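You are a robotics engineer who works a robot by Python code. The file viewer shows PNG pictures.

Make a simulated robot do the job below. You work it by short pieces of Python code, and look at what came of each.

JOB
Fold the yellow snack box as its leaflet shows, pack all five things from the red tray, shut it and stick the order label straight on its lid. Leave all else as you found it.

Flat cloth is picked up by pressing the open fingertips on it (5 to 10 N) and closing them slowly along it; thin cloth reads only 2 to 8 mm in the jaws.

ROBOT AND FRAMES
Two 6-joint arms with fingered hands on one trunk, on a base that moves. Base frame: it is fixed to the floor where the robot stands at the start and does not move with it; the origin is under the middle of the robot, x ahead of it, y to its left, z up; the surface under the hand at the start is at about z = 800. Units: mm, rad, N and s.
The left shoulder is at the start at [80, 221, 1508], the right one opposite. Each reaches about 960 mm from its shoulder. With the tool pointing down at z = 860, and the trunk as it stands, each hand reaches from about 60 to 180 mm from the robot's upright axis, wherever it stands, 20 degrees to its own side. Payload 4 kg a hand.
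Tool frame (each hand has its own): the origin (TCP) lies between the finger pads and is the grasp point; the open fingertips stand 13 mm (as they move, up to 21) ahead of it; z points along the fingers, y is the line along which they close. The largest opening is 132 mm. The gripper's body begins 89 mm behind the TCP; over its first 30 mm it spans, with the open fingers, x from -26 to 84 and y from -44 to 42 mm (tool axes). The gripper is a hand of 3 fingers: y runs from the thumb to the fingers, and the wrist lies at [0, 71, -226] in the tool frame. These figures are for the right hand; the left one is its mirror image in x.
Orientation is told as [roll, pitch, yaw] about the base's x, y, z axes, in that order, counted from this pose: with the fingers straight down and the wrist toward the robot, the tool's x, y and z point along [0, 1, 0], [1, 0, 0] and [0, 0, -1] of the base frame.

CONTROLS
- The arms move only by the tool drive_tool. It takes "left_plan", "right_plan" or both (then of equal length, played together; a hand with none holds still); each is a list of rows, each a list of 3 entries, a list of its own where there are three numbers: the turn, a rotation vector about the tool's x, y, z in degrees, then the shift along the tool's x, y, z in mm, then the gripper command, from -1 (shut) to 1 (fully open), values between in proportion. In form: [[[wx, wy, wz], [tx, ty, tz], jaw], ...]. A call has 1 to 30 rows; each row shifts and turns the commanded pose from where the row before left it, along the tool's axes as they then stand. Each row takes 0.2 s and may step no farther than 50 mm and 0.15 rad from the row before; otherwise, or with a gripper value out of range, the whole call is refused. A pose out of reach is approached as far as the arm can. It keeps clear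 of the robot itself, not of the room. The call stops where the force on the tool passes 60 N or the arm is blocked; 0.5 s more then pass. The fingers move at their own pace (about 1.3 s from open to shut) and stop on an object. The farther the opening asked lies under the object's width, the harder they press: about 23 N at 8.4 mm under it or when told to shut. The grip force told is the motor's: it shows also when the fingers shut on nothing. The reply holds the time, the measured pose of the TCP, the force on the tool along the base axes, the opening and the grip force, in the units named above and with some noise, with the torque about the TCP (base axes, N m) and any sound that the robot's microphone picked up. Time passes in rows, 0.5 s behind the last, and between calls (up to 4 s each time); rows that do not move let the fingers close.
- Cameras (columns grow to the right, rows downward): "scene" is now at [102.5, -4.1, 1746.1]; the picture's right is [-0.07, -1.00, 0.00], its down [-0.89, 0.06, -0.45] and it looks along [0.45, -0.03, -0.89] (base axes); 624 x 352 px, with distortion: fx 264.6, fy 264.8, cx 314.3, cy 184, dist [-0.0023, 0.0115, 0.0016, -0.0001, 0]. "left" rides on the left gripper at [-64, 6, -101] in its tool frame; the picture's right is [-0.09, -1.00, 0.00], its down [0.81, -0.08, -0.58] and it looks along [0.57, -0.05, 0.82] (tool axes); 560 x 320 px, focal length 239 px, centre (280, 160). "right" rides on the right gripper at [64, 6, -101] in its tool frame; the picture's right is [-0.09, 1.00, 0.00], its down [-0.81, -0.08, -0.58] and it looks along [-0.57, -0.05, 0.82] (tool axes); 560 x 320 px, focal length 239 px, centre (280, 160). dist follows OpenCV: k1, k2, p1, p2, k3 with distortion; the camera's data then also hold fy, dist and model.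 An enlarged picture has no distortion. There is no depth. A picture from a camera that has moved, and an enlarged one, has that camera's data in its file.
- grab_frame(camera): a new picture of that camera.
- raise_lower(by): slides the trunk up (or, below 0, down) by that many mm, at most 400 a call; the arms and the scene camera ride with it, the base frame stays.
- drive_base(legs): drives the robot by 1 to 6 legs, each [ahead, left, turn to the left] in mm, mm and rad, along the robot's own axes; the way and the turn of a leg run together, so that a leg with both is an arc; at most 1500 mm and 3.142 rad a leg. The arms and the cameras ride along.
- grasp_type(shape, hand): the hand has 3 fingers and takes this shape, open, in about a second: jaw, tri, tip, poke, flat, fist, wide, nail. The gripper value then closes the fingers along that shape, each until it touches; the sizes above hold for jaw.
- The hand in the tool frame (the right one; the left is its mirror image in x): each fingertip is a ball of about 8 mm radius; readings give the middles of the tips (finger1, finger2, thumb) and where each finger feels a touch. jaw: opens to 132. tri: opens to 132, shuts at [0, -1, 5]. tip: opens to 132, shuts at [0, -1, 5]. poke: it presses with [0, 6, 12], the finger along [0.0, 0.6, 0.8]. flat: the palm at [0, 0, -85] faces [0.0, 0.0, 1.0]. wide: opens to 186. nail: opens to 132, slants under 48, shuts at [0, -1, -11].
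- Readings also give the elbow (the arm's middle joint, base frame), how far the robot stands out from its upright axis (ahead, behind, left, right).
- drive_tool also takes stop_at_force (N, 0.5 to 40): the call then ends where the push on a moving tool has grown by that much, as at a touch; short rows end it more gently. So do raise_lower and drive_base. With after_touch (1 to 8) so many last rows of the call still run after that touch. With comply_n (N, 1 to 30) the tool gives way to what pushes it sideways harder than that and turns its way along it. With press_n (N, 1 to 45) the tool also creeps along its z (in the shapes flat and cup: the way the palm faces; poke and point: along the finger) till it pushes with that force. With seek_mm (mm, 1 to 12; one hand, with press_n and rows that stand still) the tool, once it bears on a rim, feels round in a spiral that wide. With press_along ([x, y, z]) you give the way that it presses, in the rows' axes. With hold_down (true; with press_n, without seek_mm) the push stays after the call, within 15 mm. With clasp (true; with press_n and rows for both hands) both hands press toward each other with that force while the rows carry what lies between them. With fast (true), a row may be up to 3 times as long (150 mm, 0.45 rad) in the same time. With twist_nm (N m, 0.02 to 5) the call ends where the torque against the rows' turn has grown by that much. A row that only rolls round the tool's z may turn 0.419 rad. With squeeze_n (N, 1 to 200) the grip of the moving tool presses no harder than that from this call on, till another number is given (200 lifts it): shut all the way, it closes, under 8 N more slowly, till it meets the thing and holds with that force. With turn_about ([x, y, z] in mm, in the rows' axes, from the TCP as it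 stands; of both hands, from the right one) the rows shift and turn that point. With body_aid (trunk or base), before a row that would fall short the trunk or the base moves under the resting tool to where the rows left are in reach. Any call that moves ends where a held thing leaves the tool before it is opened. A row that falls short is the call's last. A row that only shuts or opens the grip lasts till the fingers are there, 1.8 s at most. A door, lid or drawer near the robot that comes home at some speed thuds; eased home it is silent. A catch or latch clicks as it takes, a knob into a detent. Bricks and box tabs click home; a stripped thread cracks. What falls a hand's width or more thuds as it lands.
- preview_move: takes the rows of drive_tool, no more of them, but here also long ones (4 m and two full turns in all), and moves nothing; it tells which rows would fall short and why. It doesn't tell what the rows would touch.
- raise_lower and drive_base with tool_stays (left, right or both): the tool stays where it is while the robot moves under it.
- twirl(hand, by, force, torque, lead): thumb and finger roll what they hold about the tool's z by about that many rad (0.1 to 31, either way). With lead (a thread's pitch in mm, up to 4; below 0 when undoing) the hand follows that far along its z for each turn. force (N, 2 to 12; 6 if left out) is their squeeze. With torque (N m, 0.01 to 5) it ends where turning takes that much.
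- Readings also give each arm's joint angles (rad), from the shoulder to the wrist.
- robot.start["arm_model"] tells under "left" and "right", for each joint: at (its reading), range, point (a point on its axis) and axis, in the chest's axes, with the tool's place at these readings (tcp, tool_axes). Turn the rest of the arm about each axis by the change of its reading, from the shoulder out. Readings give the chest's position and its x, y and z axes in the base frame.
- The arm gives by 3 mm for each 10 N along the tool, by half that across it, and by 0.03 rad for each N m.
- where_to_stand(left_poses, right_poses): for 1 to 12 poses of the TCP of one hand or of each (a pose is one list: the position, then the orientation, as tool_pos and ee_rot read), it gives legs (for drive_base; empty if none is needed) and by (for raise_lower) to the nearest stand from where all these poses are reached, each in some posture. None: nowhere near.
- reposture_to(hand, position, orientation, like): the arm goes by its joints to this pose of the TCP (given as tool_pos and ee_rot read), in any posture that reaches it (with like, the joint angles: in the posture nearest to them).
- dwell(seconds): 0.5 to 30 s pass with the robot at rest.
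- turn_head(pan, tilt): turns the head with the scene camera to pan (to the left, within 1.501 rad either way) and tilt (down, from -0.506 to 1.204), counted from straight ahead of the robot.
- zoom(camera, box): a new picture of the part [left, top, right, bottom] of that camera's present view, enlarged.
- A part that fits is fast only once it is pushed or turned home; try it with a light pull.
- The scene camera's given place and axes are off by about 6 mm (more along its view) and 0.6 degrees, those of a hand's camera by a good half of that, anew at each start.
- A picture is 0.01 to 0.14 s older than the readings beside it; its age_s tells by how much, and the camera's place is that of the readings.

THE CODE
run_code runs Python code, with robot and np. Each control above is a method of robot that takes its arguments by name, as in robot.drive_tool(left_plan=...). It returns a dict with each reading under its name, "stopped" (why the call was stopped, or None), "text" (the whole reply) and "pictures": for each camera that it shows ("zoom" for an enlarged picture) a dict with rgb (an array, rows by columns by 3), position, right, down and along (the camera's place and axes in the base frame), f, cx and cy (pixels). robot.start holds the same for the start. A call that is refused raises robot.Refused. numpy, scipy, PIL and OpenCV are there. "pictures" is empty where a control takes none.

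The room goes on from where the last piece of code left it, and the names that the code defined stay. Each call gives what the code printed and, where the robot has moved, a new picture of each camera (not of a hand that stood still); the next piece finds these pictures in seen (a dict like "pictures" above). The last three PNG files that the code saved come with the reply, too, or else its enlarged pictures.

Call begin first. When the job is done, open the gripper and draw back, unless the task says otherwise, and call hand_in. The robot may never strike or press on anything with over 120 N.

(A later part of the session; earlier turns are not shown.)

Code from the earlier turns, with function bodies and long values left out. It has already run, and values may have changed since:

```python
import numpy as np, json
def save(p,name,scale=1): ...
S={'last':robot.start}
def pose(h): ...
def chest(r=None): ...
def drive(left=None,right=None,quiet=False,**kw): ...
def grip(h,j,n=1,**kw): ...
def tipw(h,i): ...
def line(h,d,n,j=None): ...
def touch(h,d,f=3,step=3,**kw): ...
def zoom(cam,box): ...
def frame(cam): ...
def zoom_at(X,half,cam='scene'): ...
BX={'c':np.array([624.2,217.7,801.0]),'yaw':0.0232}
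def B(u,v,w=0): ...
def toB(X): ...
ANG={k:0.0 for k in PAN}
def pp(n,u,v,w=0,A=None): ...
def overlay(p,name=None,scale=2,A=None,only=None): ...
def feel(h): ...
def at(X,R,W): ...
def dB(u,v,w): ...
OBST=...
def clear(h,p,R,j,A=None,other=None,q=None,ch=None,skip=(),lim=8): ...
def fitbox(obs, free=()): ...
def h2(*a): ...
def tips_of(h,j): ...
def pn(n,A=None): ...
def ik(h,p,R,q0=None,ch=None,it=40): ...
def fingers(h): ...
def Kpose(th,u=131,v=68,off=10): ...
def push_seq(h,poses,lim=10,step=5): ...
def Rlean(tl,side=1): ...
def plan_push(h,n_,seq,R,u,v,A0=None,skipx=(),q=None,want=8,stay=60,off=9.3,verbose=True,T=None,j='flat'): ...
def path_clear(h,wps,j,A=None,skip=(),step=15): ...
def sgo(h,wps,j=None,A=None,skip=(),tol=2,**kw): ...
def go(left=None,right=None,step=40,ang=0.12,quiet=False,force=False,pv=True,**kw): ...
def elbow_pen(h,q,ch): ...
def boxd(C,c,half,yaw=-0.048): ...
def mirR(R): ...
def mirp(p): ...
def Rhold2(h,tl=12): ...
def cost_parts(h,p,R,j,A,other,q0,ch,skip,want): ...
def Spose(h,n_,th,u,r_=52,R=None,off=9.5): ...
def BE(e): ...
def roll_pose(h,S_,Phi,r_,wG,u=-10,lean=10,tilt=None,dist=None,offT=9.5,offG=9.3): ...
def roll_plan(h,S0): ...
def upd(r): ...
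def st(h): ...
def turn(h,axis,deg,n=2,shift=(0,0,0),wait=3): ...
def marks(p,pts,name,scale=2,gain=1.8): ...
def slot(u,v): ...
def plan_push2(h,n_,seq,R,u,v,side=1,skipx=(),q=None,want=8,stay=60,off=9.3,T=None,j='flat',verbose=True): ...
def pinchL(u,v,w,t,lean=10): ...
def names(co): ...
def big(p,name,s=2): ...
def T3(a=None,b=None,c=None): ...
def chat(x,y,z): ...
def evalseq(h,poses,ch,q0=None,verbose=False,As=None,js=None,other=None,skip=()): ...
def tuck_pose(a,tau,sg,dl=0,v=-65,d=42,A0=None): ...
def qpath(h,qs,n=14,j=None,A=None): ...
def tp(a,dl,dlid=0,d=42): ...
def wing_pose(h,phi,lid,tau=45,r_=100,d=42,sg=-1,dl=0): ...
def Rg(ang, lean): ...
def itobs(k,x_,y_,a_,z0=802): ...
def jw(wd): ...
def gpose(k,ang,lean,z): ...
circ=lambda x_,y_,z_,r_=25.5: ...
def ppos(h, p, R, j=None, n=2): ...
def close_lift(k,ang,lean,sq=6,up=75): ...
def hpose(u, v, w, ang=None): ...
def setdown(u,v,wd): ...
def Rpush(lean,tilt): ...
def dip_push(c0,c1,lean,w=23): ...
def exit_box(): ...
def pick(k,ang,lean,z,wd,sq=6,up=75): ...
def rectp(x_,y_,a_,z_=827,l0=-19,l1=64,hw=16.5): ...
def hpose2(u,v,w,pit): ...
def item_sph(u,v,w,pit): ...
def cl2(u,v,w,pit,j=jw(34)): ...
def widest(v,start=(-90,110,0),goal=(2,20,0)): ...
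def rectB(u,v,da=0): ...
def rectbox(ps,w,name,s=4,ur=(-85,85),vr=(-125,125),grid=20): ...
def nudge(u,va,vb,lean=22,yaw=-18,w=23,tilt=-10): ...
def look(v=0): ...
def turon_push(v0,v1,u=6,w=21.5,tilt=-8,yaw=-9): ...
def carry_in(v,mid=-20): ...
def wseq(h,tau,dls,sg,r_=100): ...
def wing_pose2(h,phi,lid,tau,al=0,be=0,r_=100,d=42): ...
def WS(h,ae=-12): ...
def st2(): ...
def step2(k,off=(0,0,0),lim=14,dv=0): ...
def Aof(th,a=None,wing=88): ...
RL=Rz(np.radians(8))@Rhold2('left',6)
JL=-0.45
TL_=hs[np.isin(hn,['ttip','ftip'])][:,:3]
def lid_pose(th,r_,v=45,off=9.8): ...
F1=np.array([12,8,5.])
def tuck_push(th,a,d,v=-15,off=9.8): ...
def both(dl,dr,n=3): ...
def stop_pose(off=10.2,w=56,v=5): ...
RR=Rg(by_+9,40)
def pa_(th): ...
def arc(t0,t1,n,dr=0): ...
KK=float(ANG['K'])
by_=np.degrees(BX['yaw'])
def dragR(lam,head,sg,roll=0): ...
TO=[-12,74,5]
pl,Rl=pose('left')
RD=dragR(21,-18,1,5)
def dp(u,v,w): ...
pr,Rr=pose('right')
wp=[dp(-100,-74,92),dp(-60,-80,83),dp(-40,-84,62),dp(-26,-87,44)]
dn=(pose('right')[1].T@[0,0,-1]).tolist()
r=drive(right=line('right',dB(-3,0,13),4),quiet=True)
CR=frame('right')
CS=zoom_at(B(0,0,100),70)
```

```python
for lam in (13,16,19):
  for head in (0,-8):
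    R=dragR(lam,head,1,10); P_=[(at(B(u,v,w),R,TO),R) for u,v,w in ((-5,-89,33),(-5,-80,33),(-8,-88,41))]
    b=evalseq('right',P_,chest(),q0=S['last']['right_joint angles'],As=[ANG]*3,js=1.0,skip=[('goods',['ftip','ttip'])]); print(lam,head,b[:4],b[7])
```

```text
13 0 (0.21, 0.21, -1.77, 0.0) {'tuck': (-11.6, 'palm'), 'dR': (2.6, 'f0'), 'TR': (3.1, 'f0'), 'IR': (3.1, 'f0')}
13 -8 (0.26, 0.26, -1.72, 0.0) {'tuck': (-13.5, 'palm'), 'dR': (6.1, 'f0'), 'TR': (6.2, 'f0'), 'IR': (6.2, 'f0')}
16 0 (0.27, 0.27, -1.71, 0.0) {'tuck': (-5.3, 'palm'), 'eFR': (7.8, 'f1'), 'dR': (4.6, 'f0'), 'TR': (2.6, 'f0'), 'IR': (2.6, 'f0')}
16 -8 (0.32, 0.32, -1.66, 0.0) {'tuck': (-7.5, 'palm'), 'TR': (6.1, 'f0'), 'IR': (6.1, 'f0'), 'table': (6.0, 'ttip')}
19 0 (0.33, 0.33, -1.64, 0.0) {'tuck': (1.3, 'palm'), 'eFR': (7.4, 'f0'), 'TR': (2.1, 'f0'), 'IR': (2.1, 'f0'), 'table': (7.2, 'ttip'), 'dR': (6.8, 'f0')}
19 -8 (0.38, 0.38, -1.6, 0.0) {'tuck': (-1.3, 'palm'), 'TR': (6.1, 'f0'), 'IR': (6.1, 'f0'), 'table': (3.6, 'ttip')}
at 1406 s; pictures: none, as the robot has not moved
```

```python
RD=dragR(18,-6,1,9)
r=go(right=[dp(-20,-86,43),dp(-7,-89,40)],step=3,ang=0.04,quiet=True,stop_at_force=3); print(r['stopped']); ppos('right',*dp(-7,-89,40)); st2()
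r=touch('right',[0,0,-12],2,1,quiet=True); print(r['stopped'] is not None,feel('right'),[np.round(toB(tipw('right',i)),1).tolist() for i in range(3)])
C0=frame('right'); rectbox(C0,23,'a.png')
dn=(pose('right')[1].T@[0,0,-1]).tolist()
r=drive(right=line('right',[0,0,0],6),press_n=4,press_along=dn,quiet=True); st2(); print(feel('right'),np.round(toB(tipw('right',1)),1))
r=drive(right=line('right',dB(0,9,0),9),press_n=4,press_along=dn,quiet=True); print(r['right_force']); st2(); print(feel('right'),[np.round(toB(tipw('right',i)),1).tolist() for i in range(2)])
r=drive(right=line('right',dB(0,0,6),3)+line('right',dB(-12,0,6),3),quiet=True)
CR=frame('right'); rectbox(CR,23,'b.png'); CS=zoom_at(B(0,0,100),70); overlay(CS,'c.png',only=['F','K'])
```

```text
None
   l [ 28.9 196.8 197.1] F [0.2 0.2 0. ] w 35.5   r [-77.2 -66.3  22.8] F [ 0.1 -0.3 -0.2] w 131.9
True ['right_touch: [-, [-13.3, 73.4, 11.0], -]'] [[-4.2, -65.0, 35.7], [-4.9, -88.9, 31.9], [-146.8, -55.5, -11.2]]
   l [ 28.8 197.  197.2] F [0.1 0.1 0.2] w 35.5   r [-76.6 -66.3  14.4] F [-0.6  0.7  3.2] w 131.8
['right_touch: [-, [-12.2, 71.5, 11.1], -]'] [ -6.8 -88.5  30.9]
[0.5, -2.2, 5.1]
   l [ 28.7 196.7 197.2] F [-0.2 -0.3  0. ] w 35.5   r [-76.  -57.7  14.5] F [-0.3 -2.   4. ] w 131.3
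['right_touch: [-, [-11.4, 71.8, 9.9], -]'] [[-3.4, -56.4, 34.9], [-6.3, -80.1, 31.2]]
at 1419 s; pictures: scene, right, a.png, b.png, c.png
```

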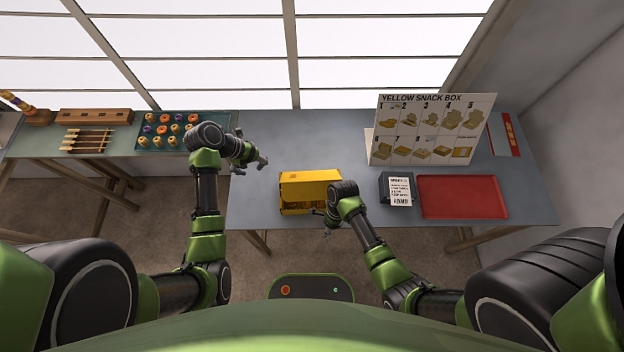

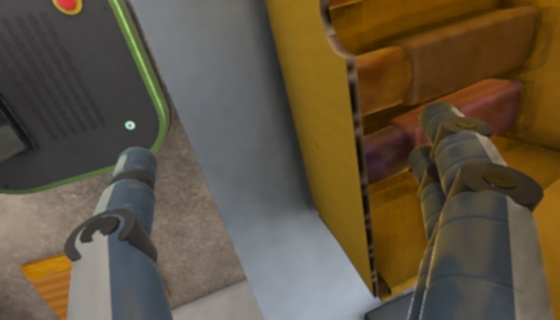

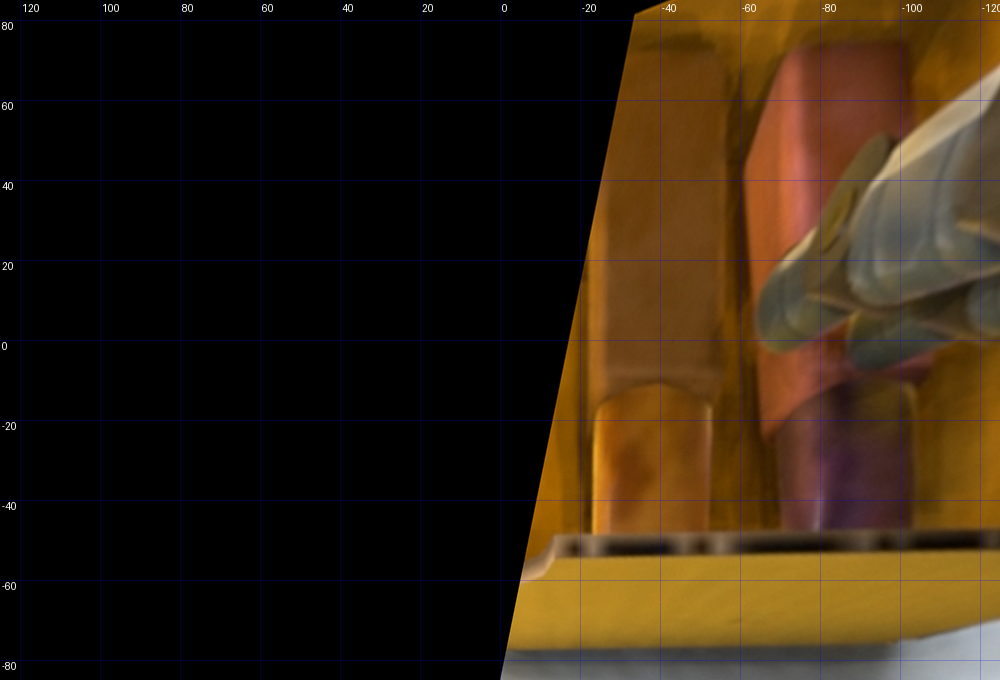

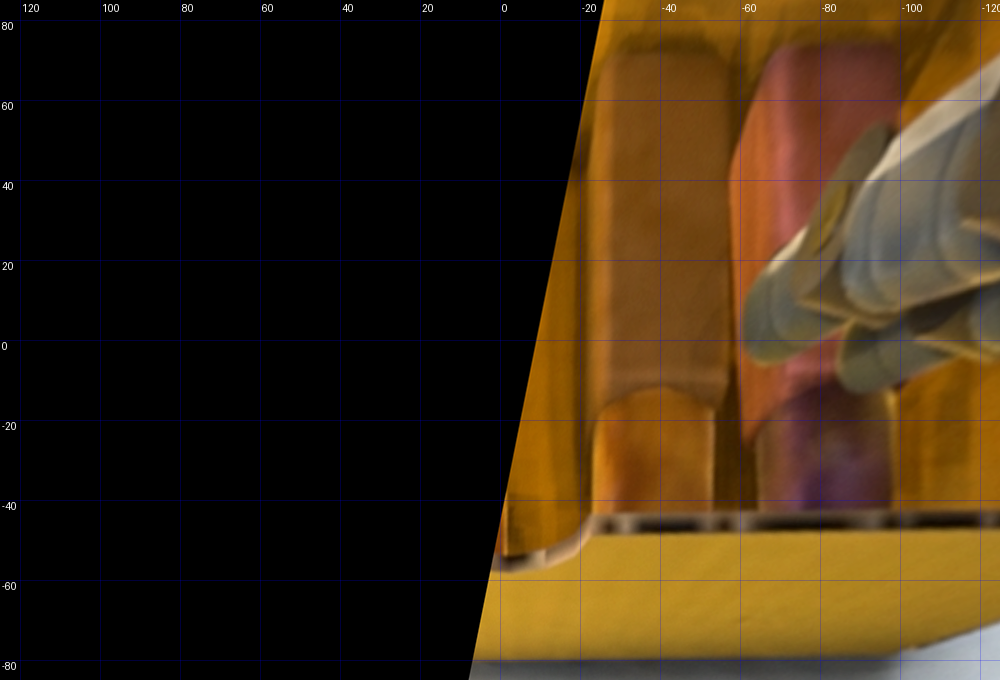

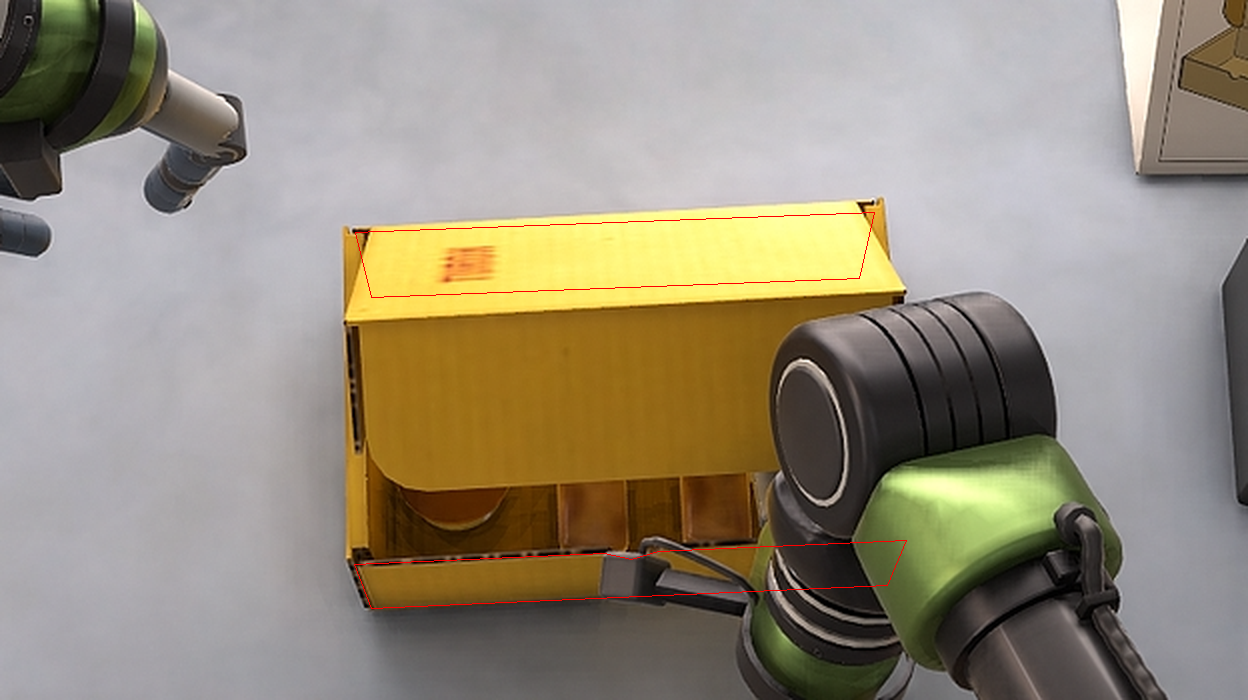

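```python
import inspect
big(frame('right'),'r.png'); big(frame('left'),'l.png')
z=zoom_at(B(0,0,60),70); save(z,'z.png') if False else big(z,'z.png',1)
print(z['rgb'].shape); st2()
```

```text
(350, 624, 3)
   l [ 28.9 196.8 197.2] F [-0.1  0.2 -0.1] w 35.5   r [-90.  -56.1  25.4] F [-0.1 -0.2 -0.1] w 131.9
at 1420 s; pictures: scene, r.png, l.png, z.png
```

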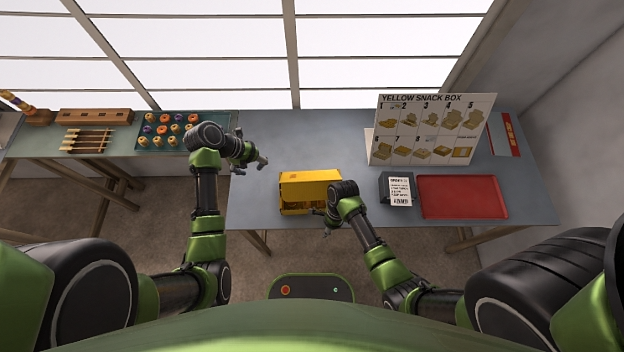

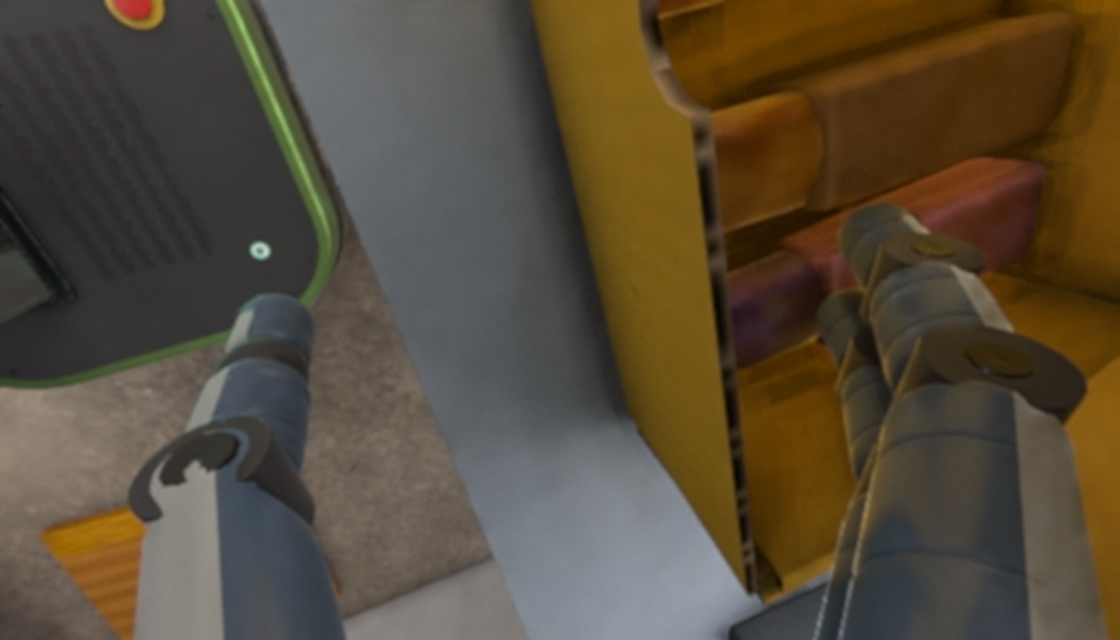

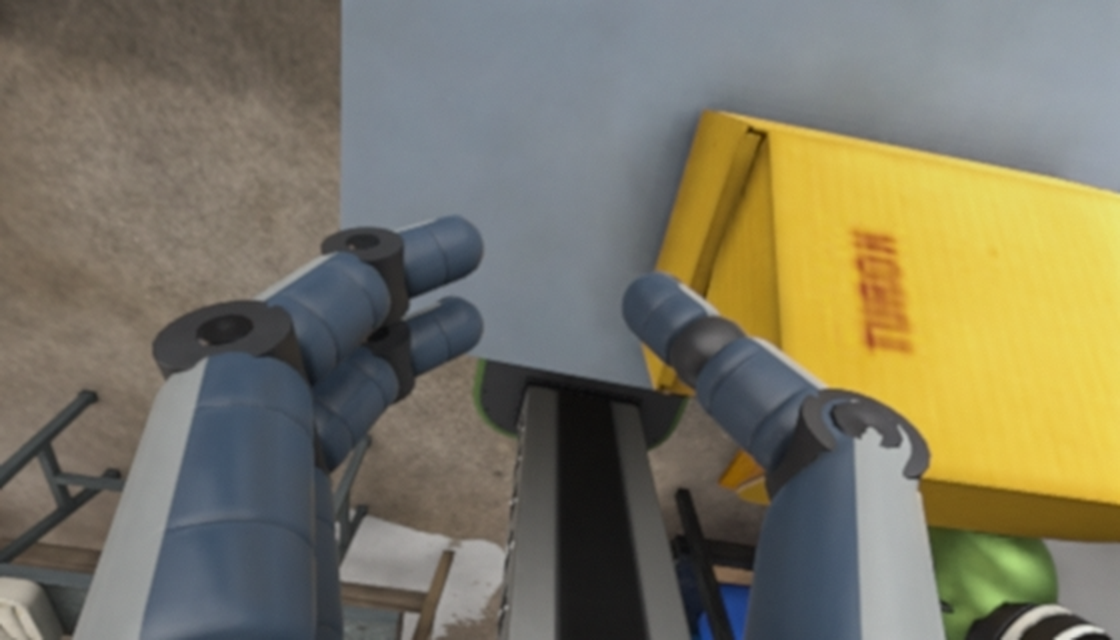

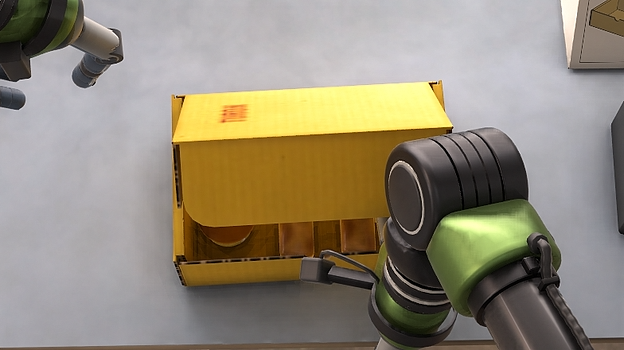

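```python
p=frame('right'); print(np.round(toB(p['position']),1))
z=zoom('right',[300,40,560,260]); big(z,'z.png',2)
rectbox(p,25,'a.png',s=6,ur=(-85,85),vr=(-125,-20),grid=10)
rectbox(p,3,'b.png',s=6,ur=(-85,85),vr=(-125,-20),grid=10)
print(OBST.keys() if isinstance(OBST,dict) else OBST)
print(TO, F1, TL_, JL)
```

```text
[-110.6   -5.1  128.7]
dict_keys(['table', 'disp', 'leaflet', 'table2', 'tray', 'label', 'rimF', 'rimN', 'rimL', 'rimR', 'goods'])
[-12, 74, 5] [12.  8.  5.] [[ -0.    -26.      4.   ]
 [-12.     26.      4.875]
 [ 12.     26.      4.875]] -0.45
at 1420 s; pictures: z.png, a.png, b.png
```

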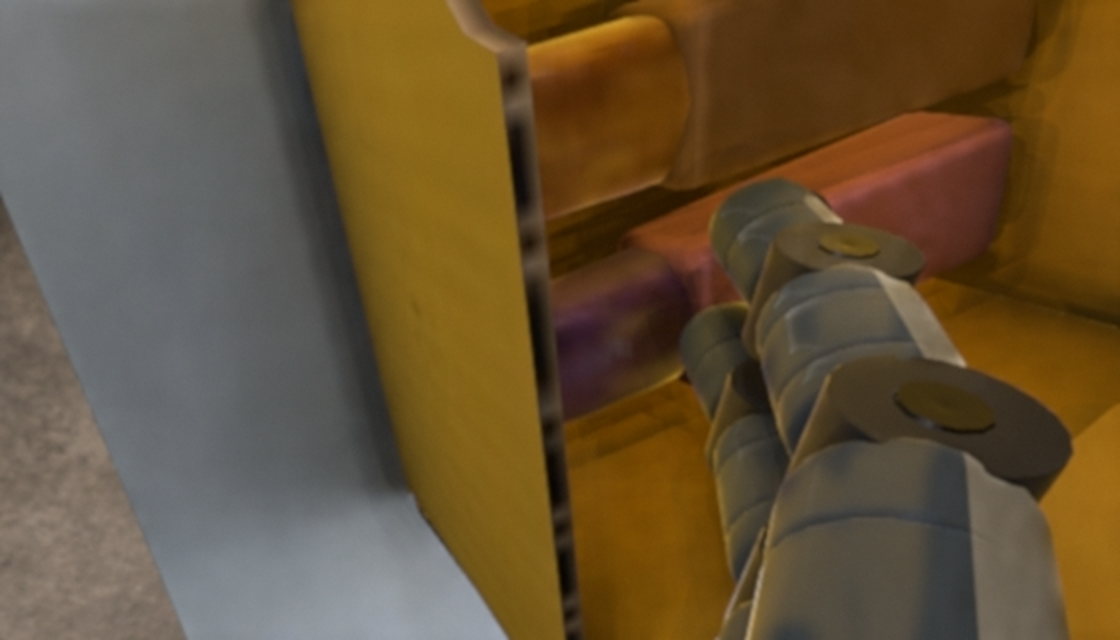

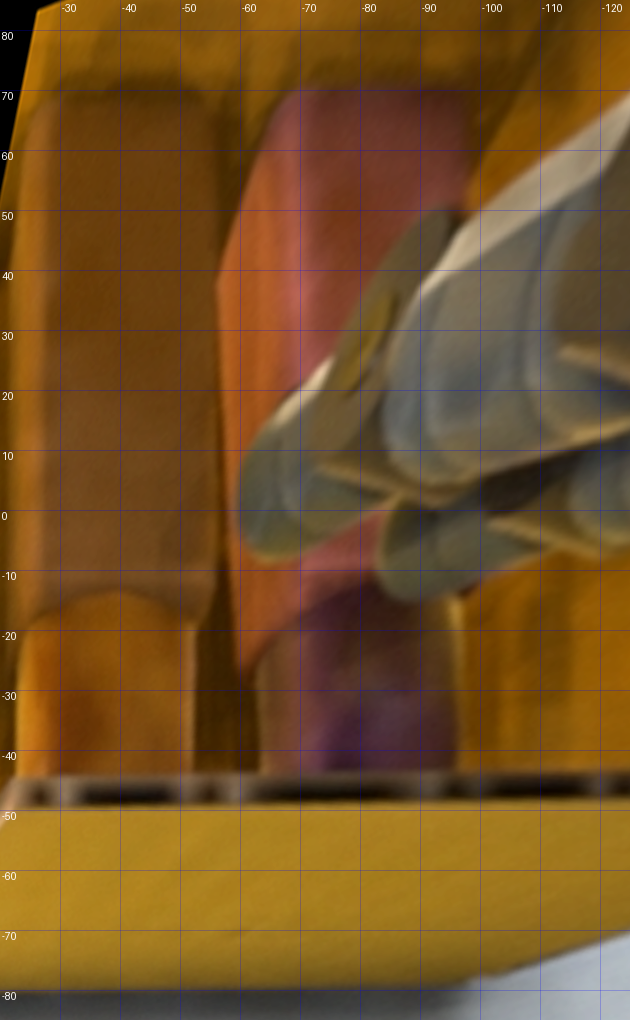

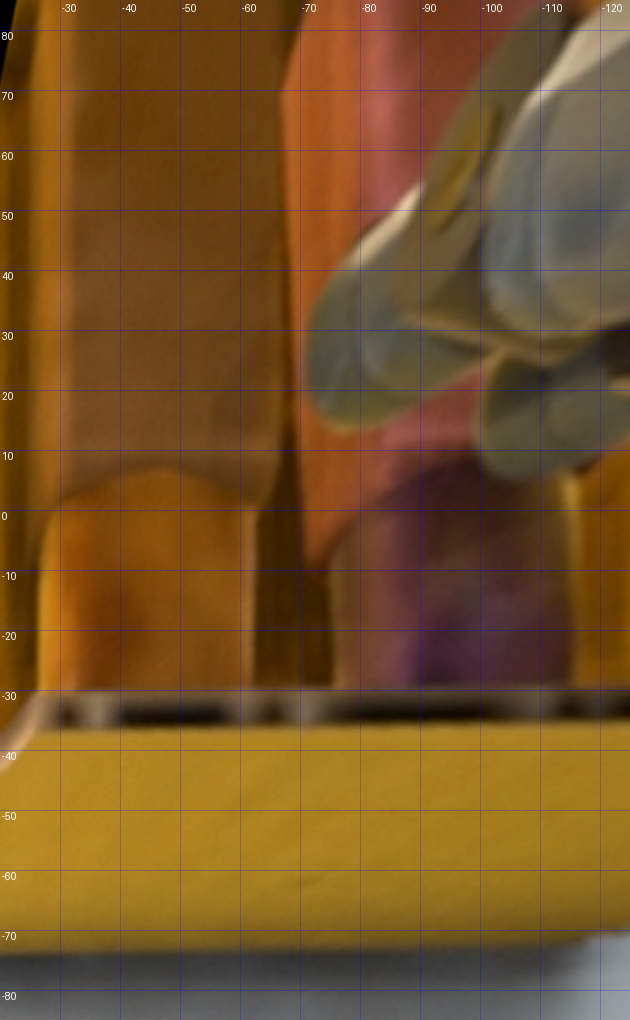

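```python
go(right=[dp(-7,-85,41)],step=5,quiet=True)
r=touch('right',[0,0,-14],f=2,step=2,quiet=True); print(r['stopped']); st('right')
p_,R_=pose('right'); print('tip',np.round(toB(p_+R_@np.array(TO,float)),1))
```

```text
stopped in row 7 (right hand): the force on the tool changed by as much as was asked; the commanded pose now lies on the row's line, as far along as the tool got
[-75.6 -63.9  15.9] F [1.1 0.5 1.5] w 132.0 gf 0.1
tip [ -5.7 -86.1  31.9]
at 1423 s; pictures: scene, right
```

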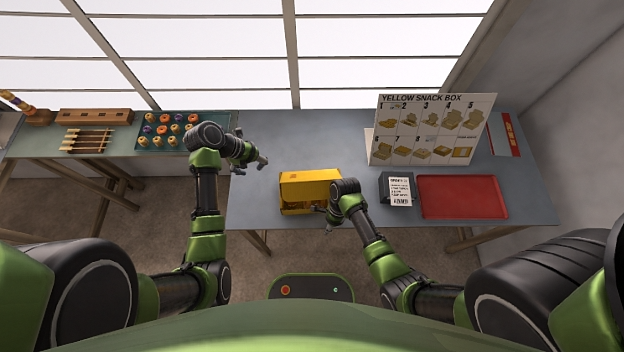

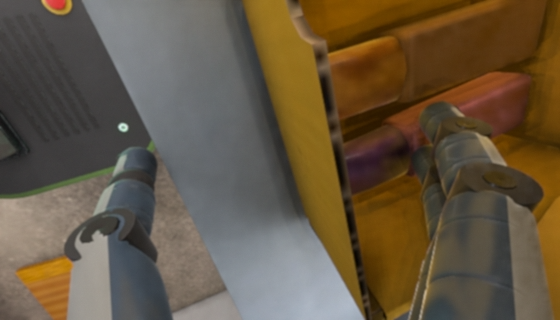

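```python
p_,R_=pose('right'); pa=(R_.T@np.array([0,0,-1.])).tolist()
rows=line('right',[0,0,0],3)+line('right',dB(0,7,0),5)
r=drive(right=rows,press_n=4,press_along=pa,quiet=True); print(r['stopped']); st('right')
p_,R_=pose('right'); print('tip',np.round(toB(p_+R_@np.array(TO,float)),1))
drive(right=line('right',[0,0,9],3),quiet=True)
go(right=[dp(-18,-80,43)],step=5,quiet=True); st('right')
p=frame('right'); rectbox(p,25,'a.png',s=6,ur=(-85,85),vr=(-125,-20),grid=10)
```

```text
None
[-76.  -57.5  14.2] F [ 0.4 -0.5  2.6] w 132.0 gf 0.1
tip [ -6.2 -80.   30.8]
[-87.1 -56.5  27. ] F [0.8 0.1 0. ] w 132.0 gf 0.1
at 1428 s; pictures: scene, right, a.png
```

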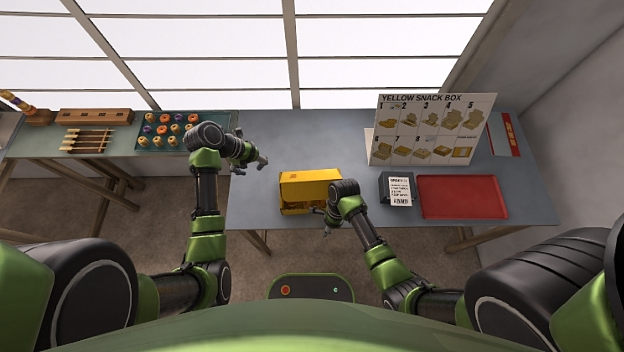

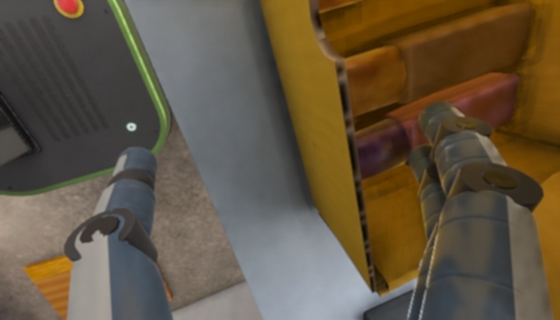

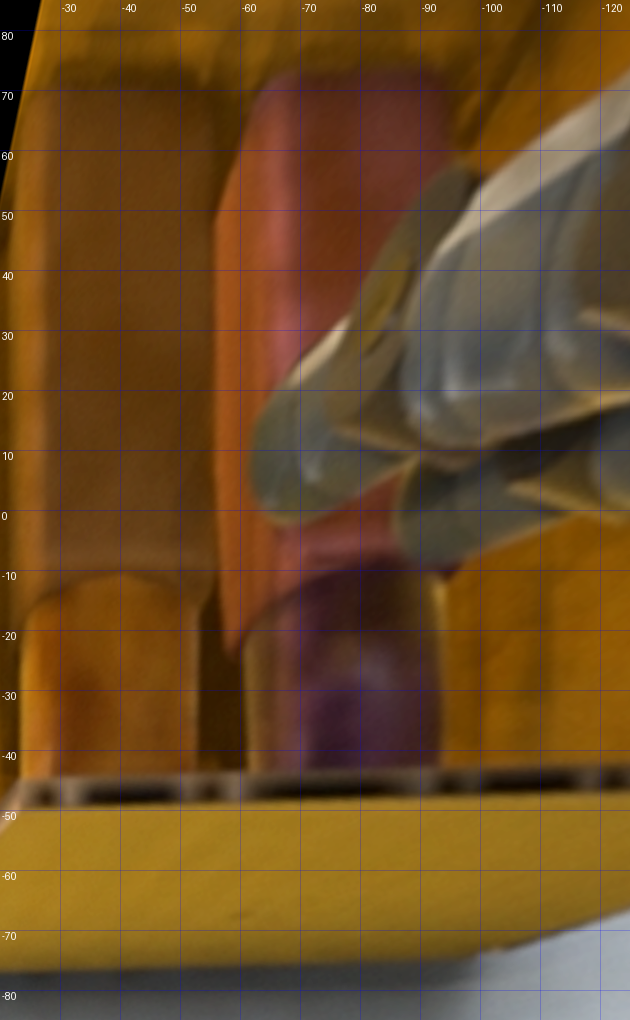

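```python
W=[dp(-28,-80,52),dp(-42,-80,64),dp(-60,-78,84),dp(-110,-72,95)]
for k in range(len(W)):
    print(k, path_clear('right',W[:k+1],1.0,None,('goods',)))
```

```text
0 {}
1 {}
2 {'tuck': (6.7, 'f0')}
3 {'tuck': (6.7, 'f0'), 'F': (7.7, 'ftip')}
at 1428 s; pictures: none, as the robot has not moved
```

```python
r=go(right=W,step=6,quiet=True,stop_at_force=4); print(r['stopped']); st('right')
z=zoom_at(B(0,0,60),70); overlay(z,'z.png',2)
```

```text
None
[-179.5  -52.4   79.1] F [ 0.1 -1.1 -0.9] w 132.0 gf 0.2
at 1433 s; pictures: scene, right, z.png
```

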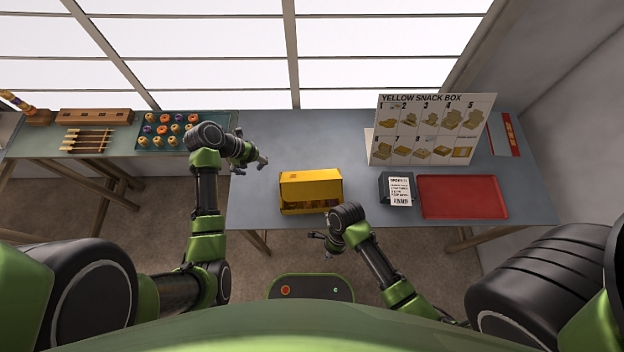

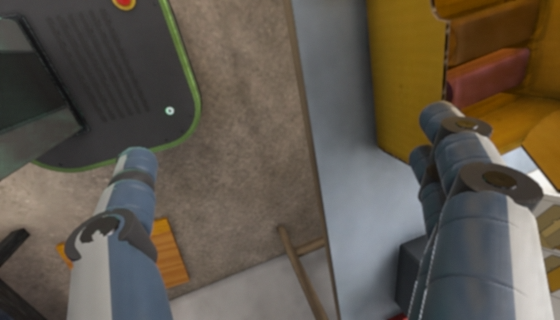

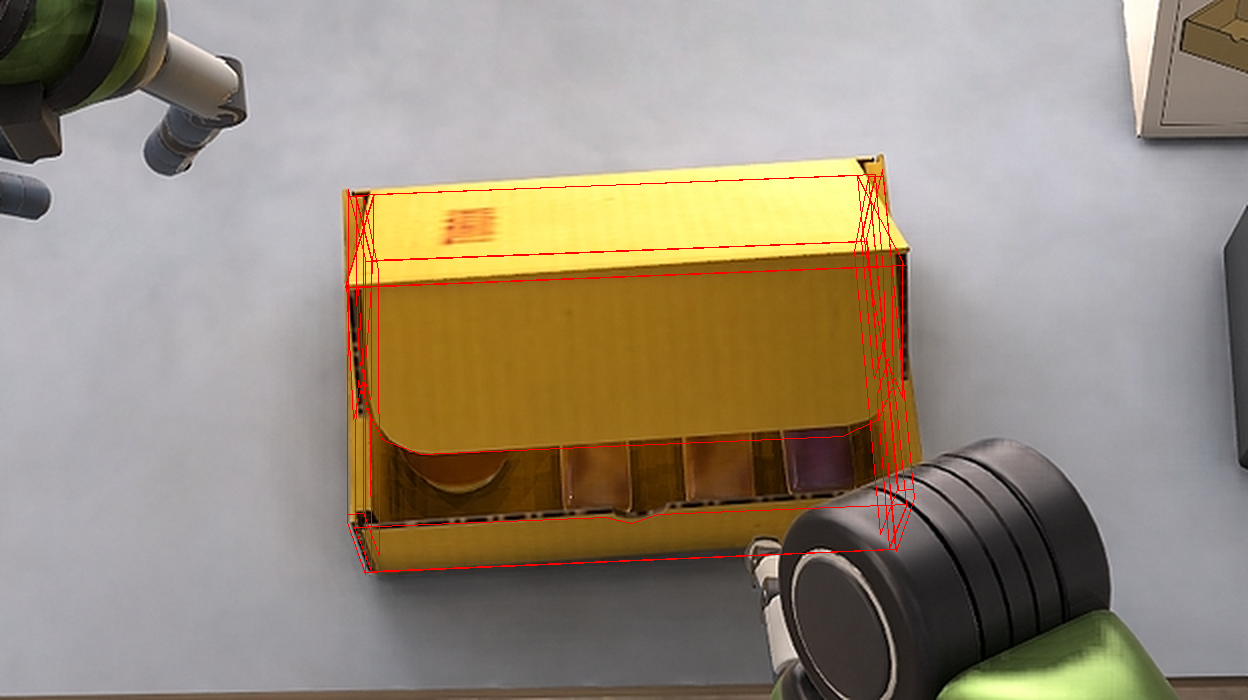

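```python
print(np.round(RR,3), np.round(RL,3), by_, KK)
fitbox([(z,'base',(-74.5,113),h2(368,573)),(z,'K',(145,113),h2(349,192)),(z,'K',(145,-113),h2(878,157)),(z,'lid',(291,105),h2(347,286)),(z,'lid',(291,-105),h2(908,249)),(z,'tuck',(356,80),h2(428,454)),(z,'tuck',(356,-80),h2(838,436))],free=('lid','tuck'))
overlay(z,'z.png',2)
print(np.round(S['last']['right_joint angles'],2), np.round(S['last']['left_joint angles'],2))
```

```text
[[ 0.754  0.173  0.633]
 [ 0.133 -0.985  0.111]
 [ 0.643  0.    -0.766]] [[-0.99  -0.092  0.104]
 [-0.091  0.996  0.01 ]
 [-0.105  0.    -0.995]] -1.1091768609866712 90.77590652128903
box [601.1 171. ] -0.0003 {'lid': np.float64(39.8), 'tuck': np.float64(79.2)} err [3.6 1.3 4.2 0.6 2.8 1.6 3.9]
[-0.52 -0.34  0.    1.84  0.33 -1.74  0.56] [ 0.1   0.02  0.    1.82  0.69 -1.67  1.71]
at 1433 s; pictures: z.png
```

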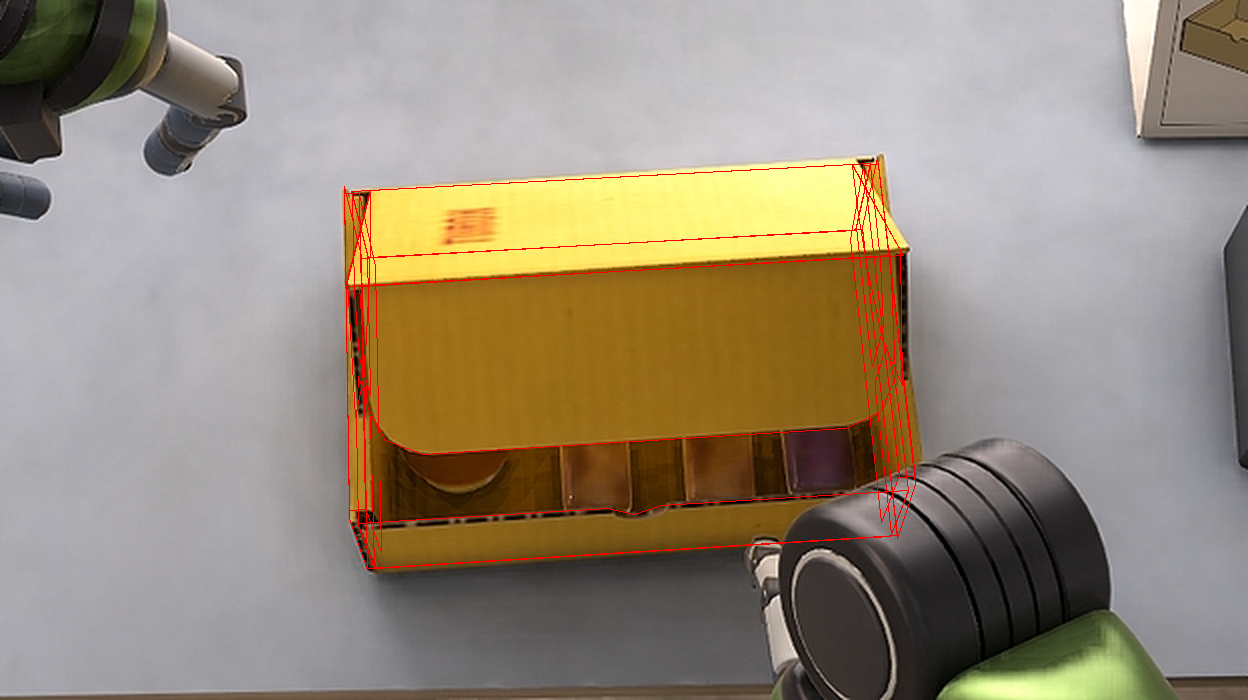

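```python
by_=np.degrees(BX['yaw'])
grip('right',-1.0,1); 
pr=(at(B(-135,5,112),RR,F1),RR)
print(path_clear('right',[pr],-1.0))
pl=[lid_pose(40,122,45,off=35),lid_pose(40,122,45,off=14)]
print([np.round(toB(p[0])) for p in pl], path_clear('left',pl,JL))
for th in (45,50,55,60,65): print(th,np.round(toB(pp('tuck',356,0,0,Aof(th,79)))),np.round(toB(pp('tuck',356,0,0,Aof(th,102)))),np.round(toB(lid_pose(th,122-(th-45)*0.6)[0])))
```

```text
{}
[array([ 31.,  36., 198.]), array([ 15.,  36., 185.])] {'lid': (6.1, 'ftip')}
45 [-84.   0. 137.] [-65.   0. 119.] [  2.  36. 176.]
50 [-89.   0. 123.] [-69.   0. 107.] [ -5.  36. 167.]
55 [-93.   0. 109.] [-71.  -0.  94.] [-10.  36. 157.]
60 [-96.  -0.  94.] [-73.   0.  82.] [-15.  36. 147.]
65 [-97.  -0.  80.] [-73.  -0.  69.] [-19.  36. 137.]
at 1438 s; pictures: scene, right
```

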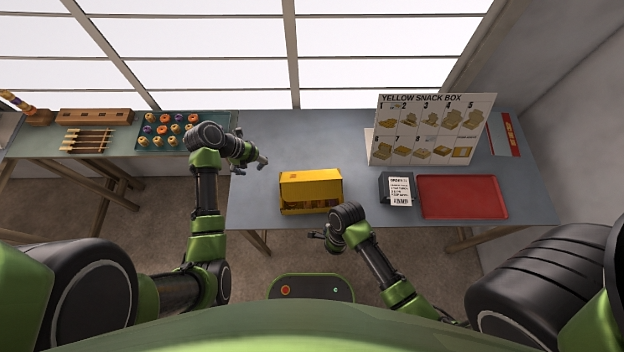

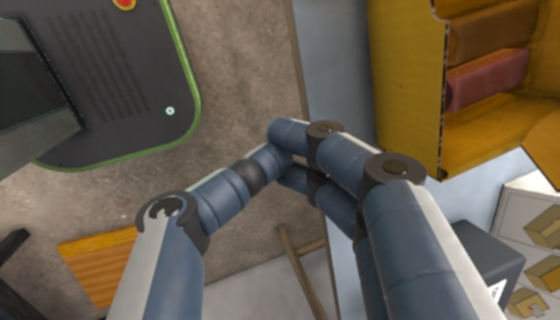

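```python
go(right=[pr],step=20,quiet=True); go(left=pl,step=20,quiet=True); st2()
ok=push_seq('left',[lid_pose(th,122-(th-45)*0.6) for th in (42,46,50,53,55)],lim=7)
z=zoom_at(B(0,0,60),70); overlay(z,'z.png',2,A=Aof(55,79)); big(frame('right'),'r.png')
```

```text
l [ 14.8  34.8 184.4] F [ 0.1 -0.1 -0.3] w 35.5   r [-149.9   10.7  108.3] F [-0.1  0.1  0. ] w 0.2
0 [  8.  38. 182.] [-0.2  0.4 -0.3] | 1 [  0.  34. 172.] [ 0.1 -0.5  0.1] | 2 [ -5.  37. 167.] [0.2 0.2 0.6] | 3 [ -9.  37. 160.] [ 0.1 -0.1  0.3] | 4 [-10.  35. 157.] [0.3 0.1 0.8] |
at 1451 s; pictures: scene, right, left, z.png, r.png
```

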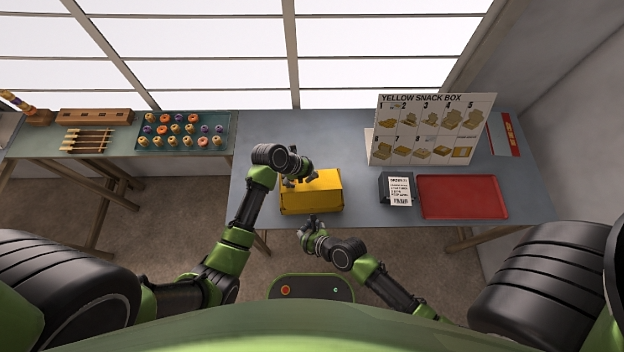

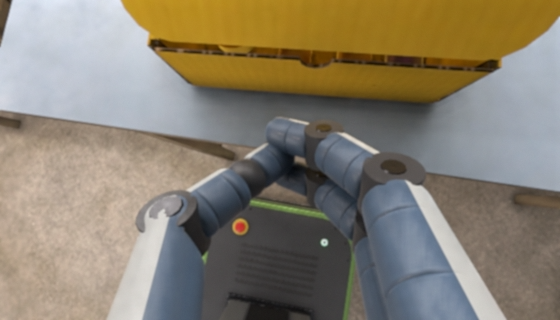

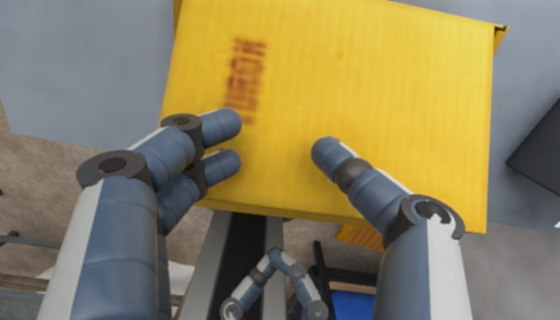

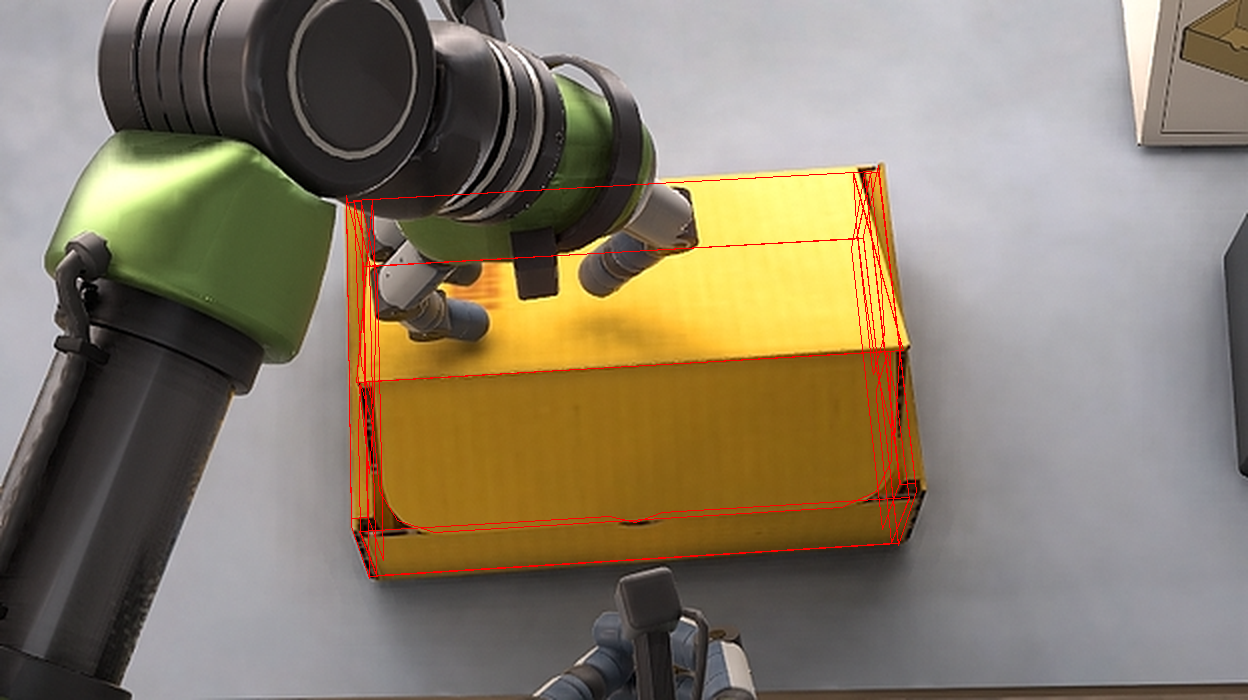

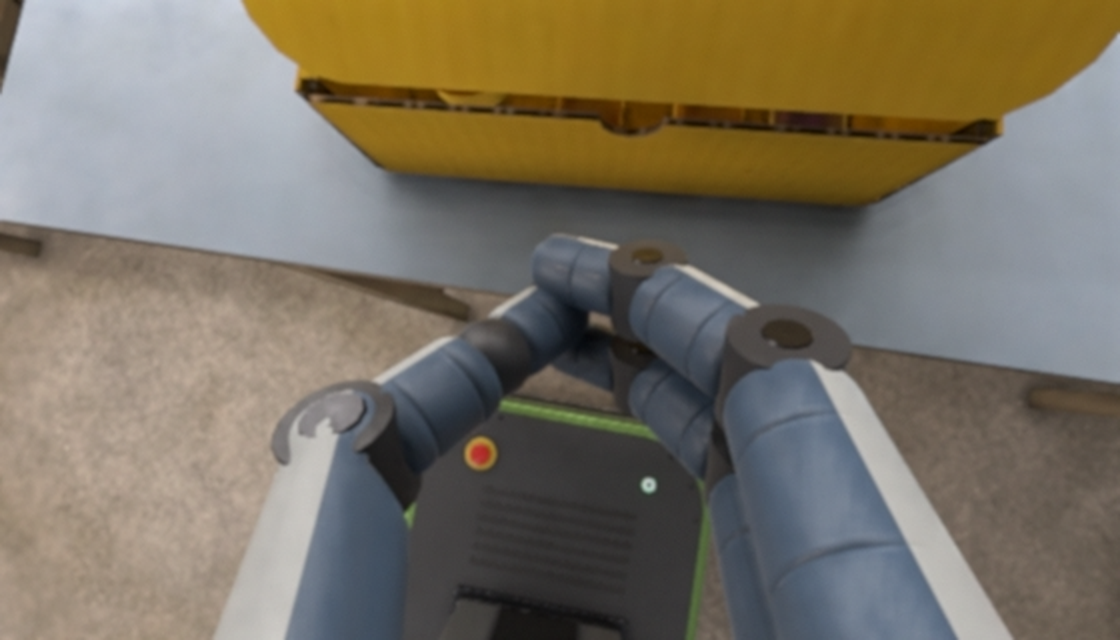

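```python
seq=[tuck_push(55,a,52,v=5) for a in (68,78,86,93,99,103)]
print([np.round(toB(p[0]+RR@F1)) for p in seq])
print(path_clear('right',seq,-1.0,Aof(55,105)))
ok=push_seq('right',seq,lim=5); st2()
z=zoom_at(B(0,0,60),70); overlay(z,'z.png',2,A=Aof(55,103)); big(frame('right'),'r.png')
```

```text
[array([-95.,   5., 134.]), array([-91.,   5., 126.]), array([-86.,   5., 120.]), array([-82.,   5., 115.]), array([-78.,   5., 112.]), array([-75.,   5., 110.])]
{'tuck': (2.3, 'ftip')}
0 [-108.   10.  131.] [-0.1 -0.1  0.2] | 1 [-104.   13.  122.] [-0.   0.4  0.2] | 2 [-99.  10. 116.] [-0.6  0.6  0.6] | 3 [-98.  10. 110.] [-0.8  0.2  0.9] | 4 [-90.  11. 108.] [-1.9 -0.2  0.3] | 5 [-88.  10. 107.] [-2.5 -0.   0.6] | 
   l [-10.2  35.1 158.6] F [0.5 0.2 0.7] w 35.5   r [-87.5  10.3 107.3] F [-2.   0.4  0.1] w 0.2
at 1461 s; pictures: scene, right, z.png, r.png
```

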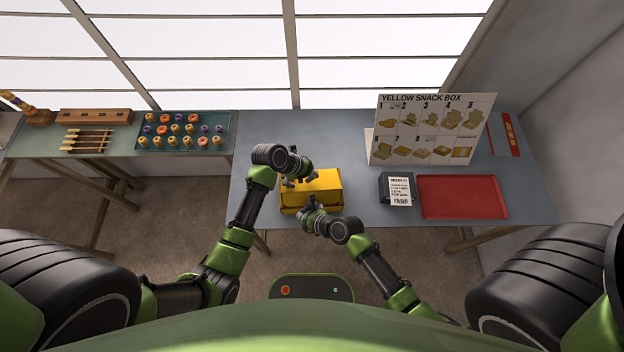

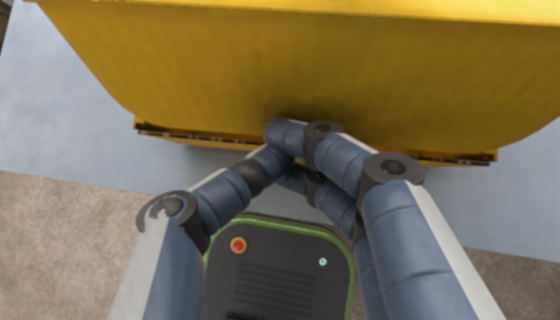

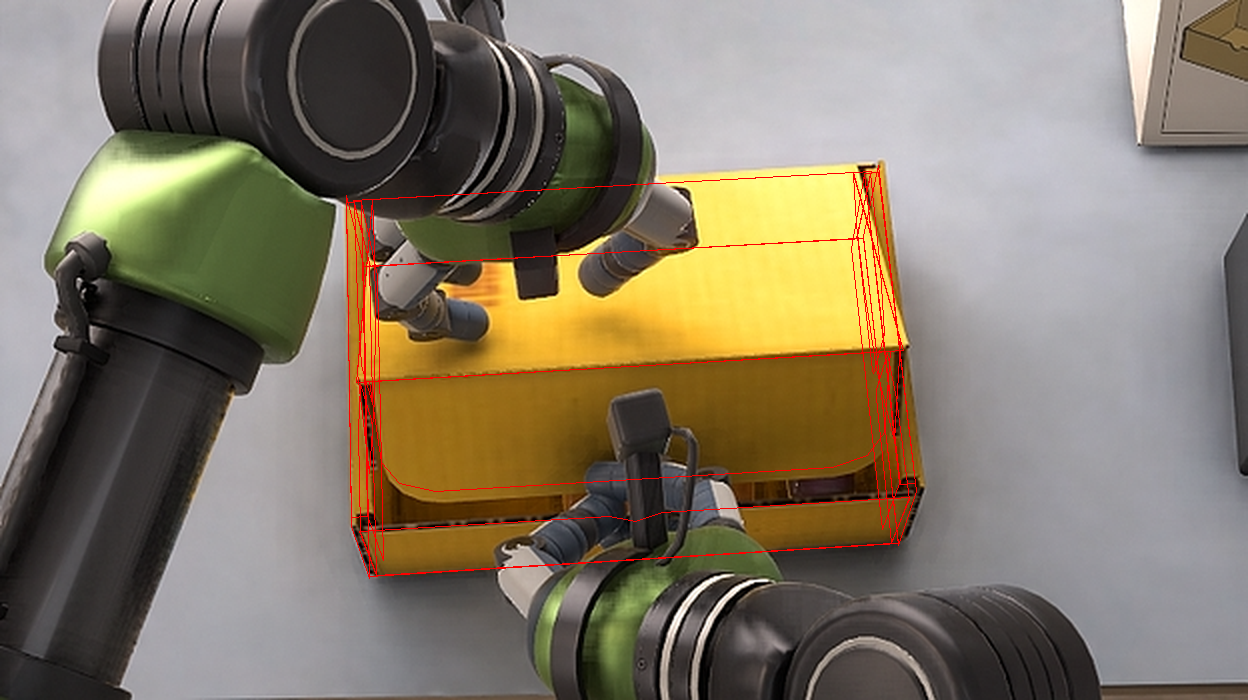

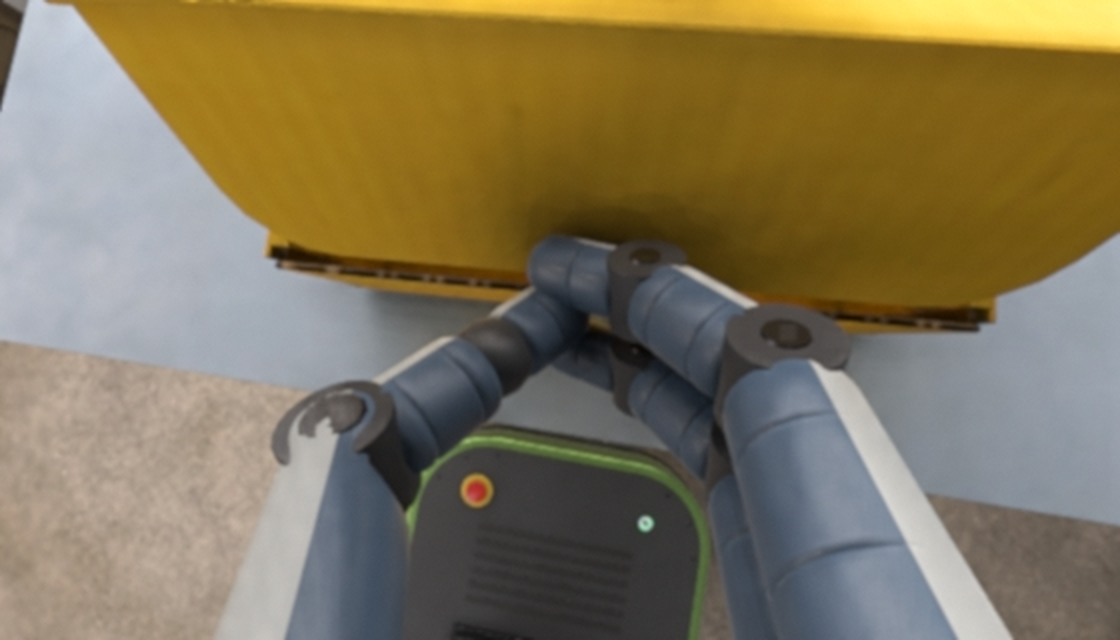

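```python
for th,a in ((57.5,103),(60,104),(62,105)):
    go(left=[lid_pose(th,122-(th-45)*0.6)],right=[tuck_push(th,a,50,v=5)],step=3,quiet=True); st2()
z=zoom_at(B(0,0,60),70); overlay(z,'z.png',2,A=Aof(62,105)); big(frame('right'),'r.png')
```

```text
l [-12.7  37.3 151.9] F [0.3 0.1 1.3] w 34.6   r [-90.   10.2 100.5] F [-1.4  0.1  0. ] w 0.2
   l [-14.3  34.8 147.1] F [0.4 0.1 0.5] w 35.0   r [-89.6  12.5  95. ] F [-1.6 -0.6  0.9] w 0.2
   l [-16.4  37.5 142.9] F [ 0.1 -0.1  0.2] w 35.5   r [-89.9   9.3  88.3] F [-1.6 -0.3  0.9] w 0.2
at 1466 s; pictures: scene, right, left, z.png, r.png
```

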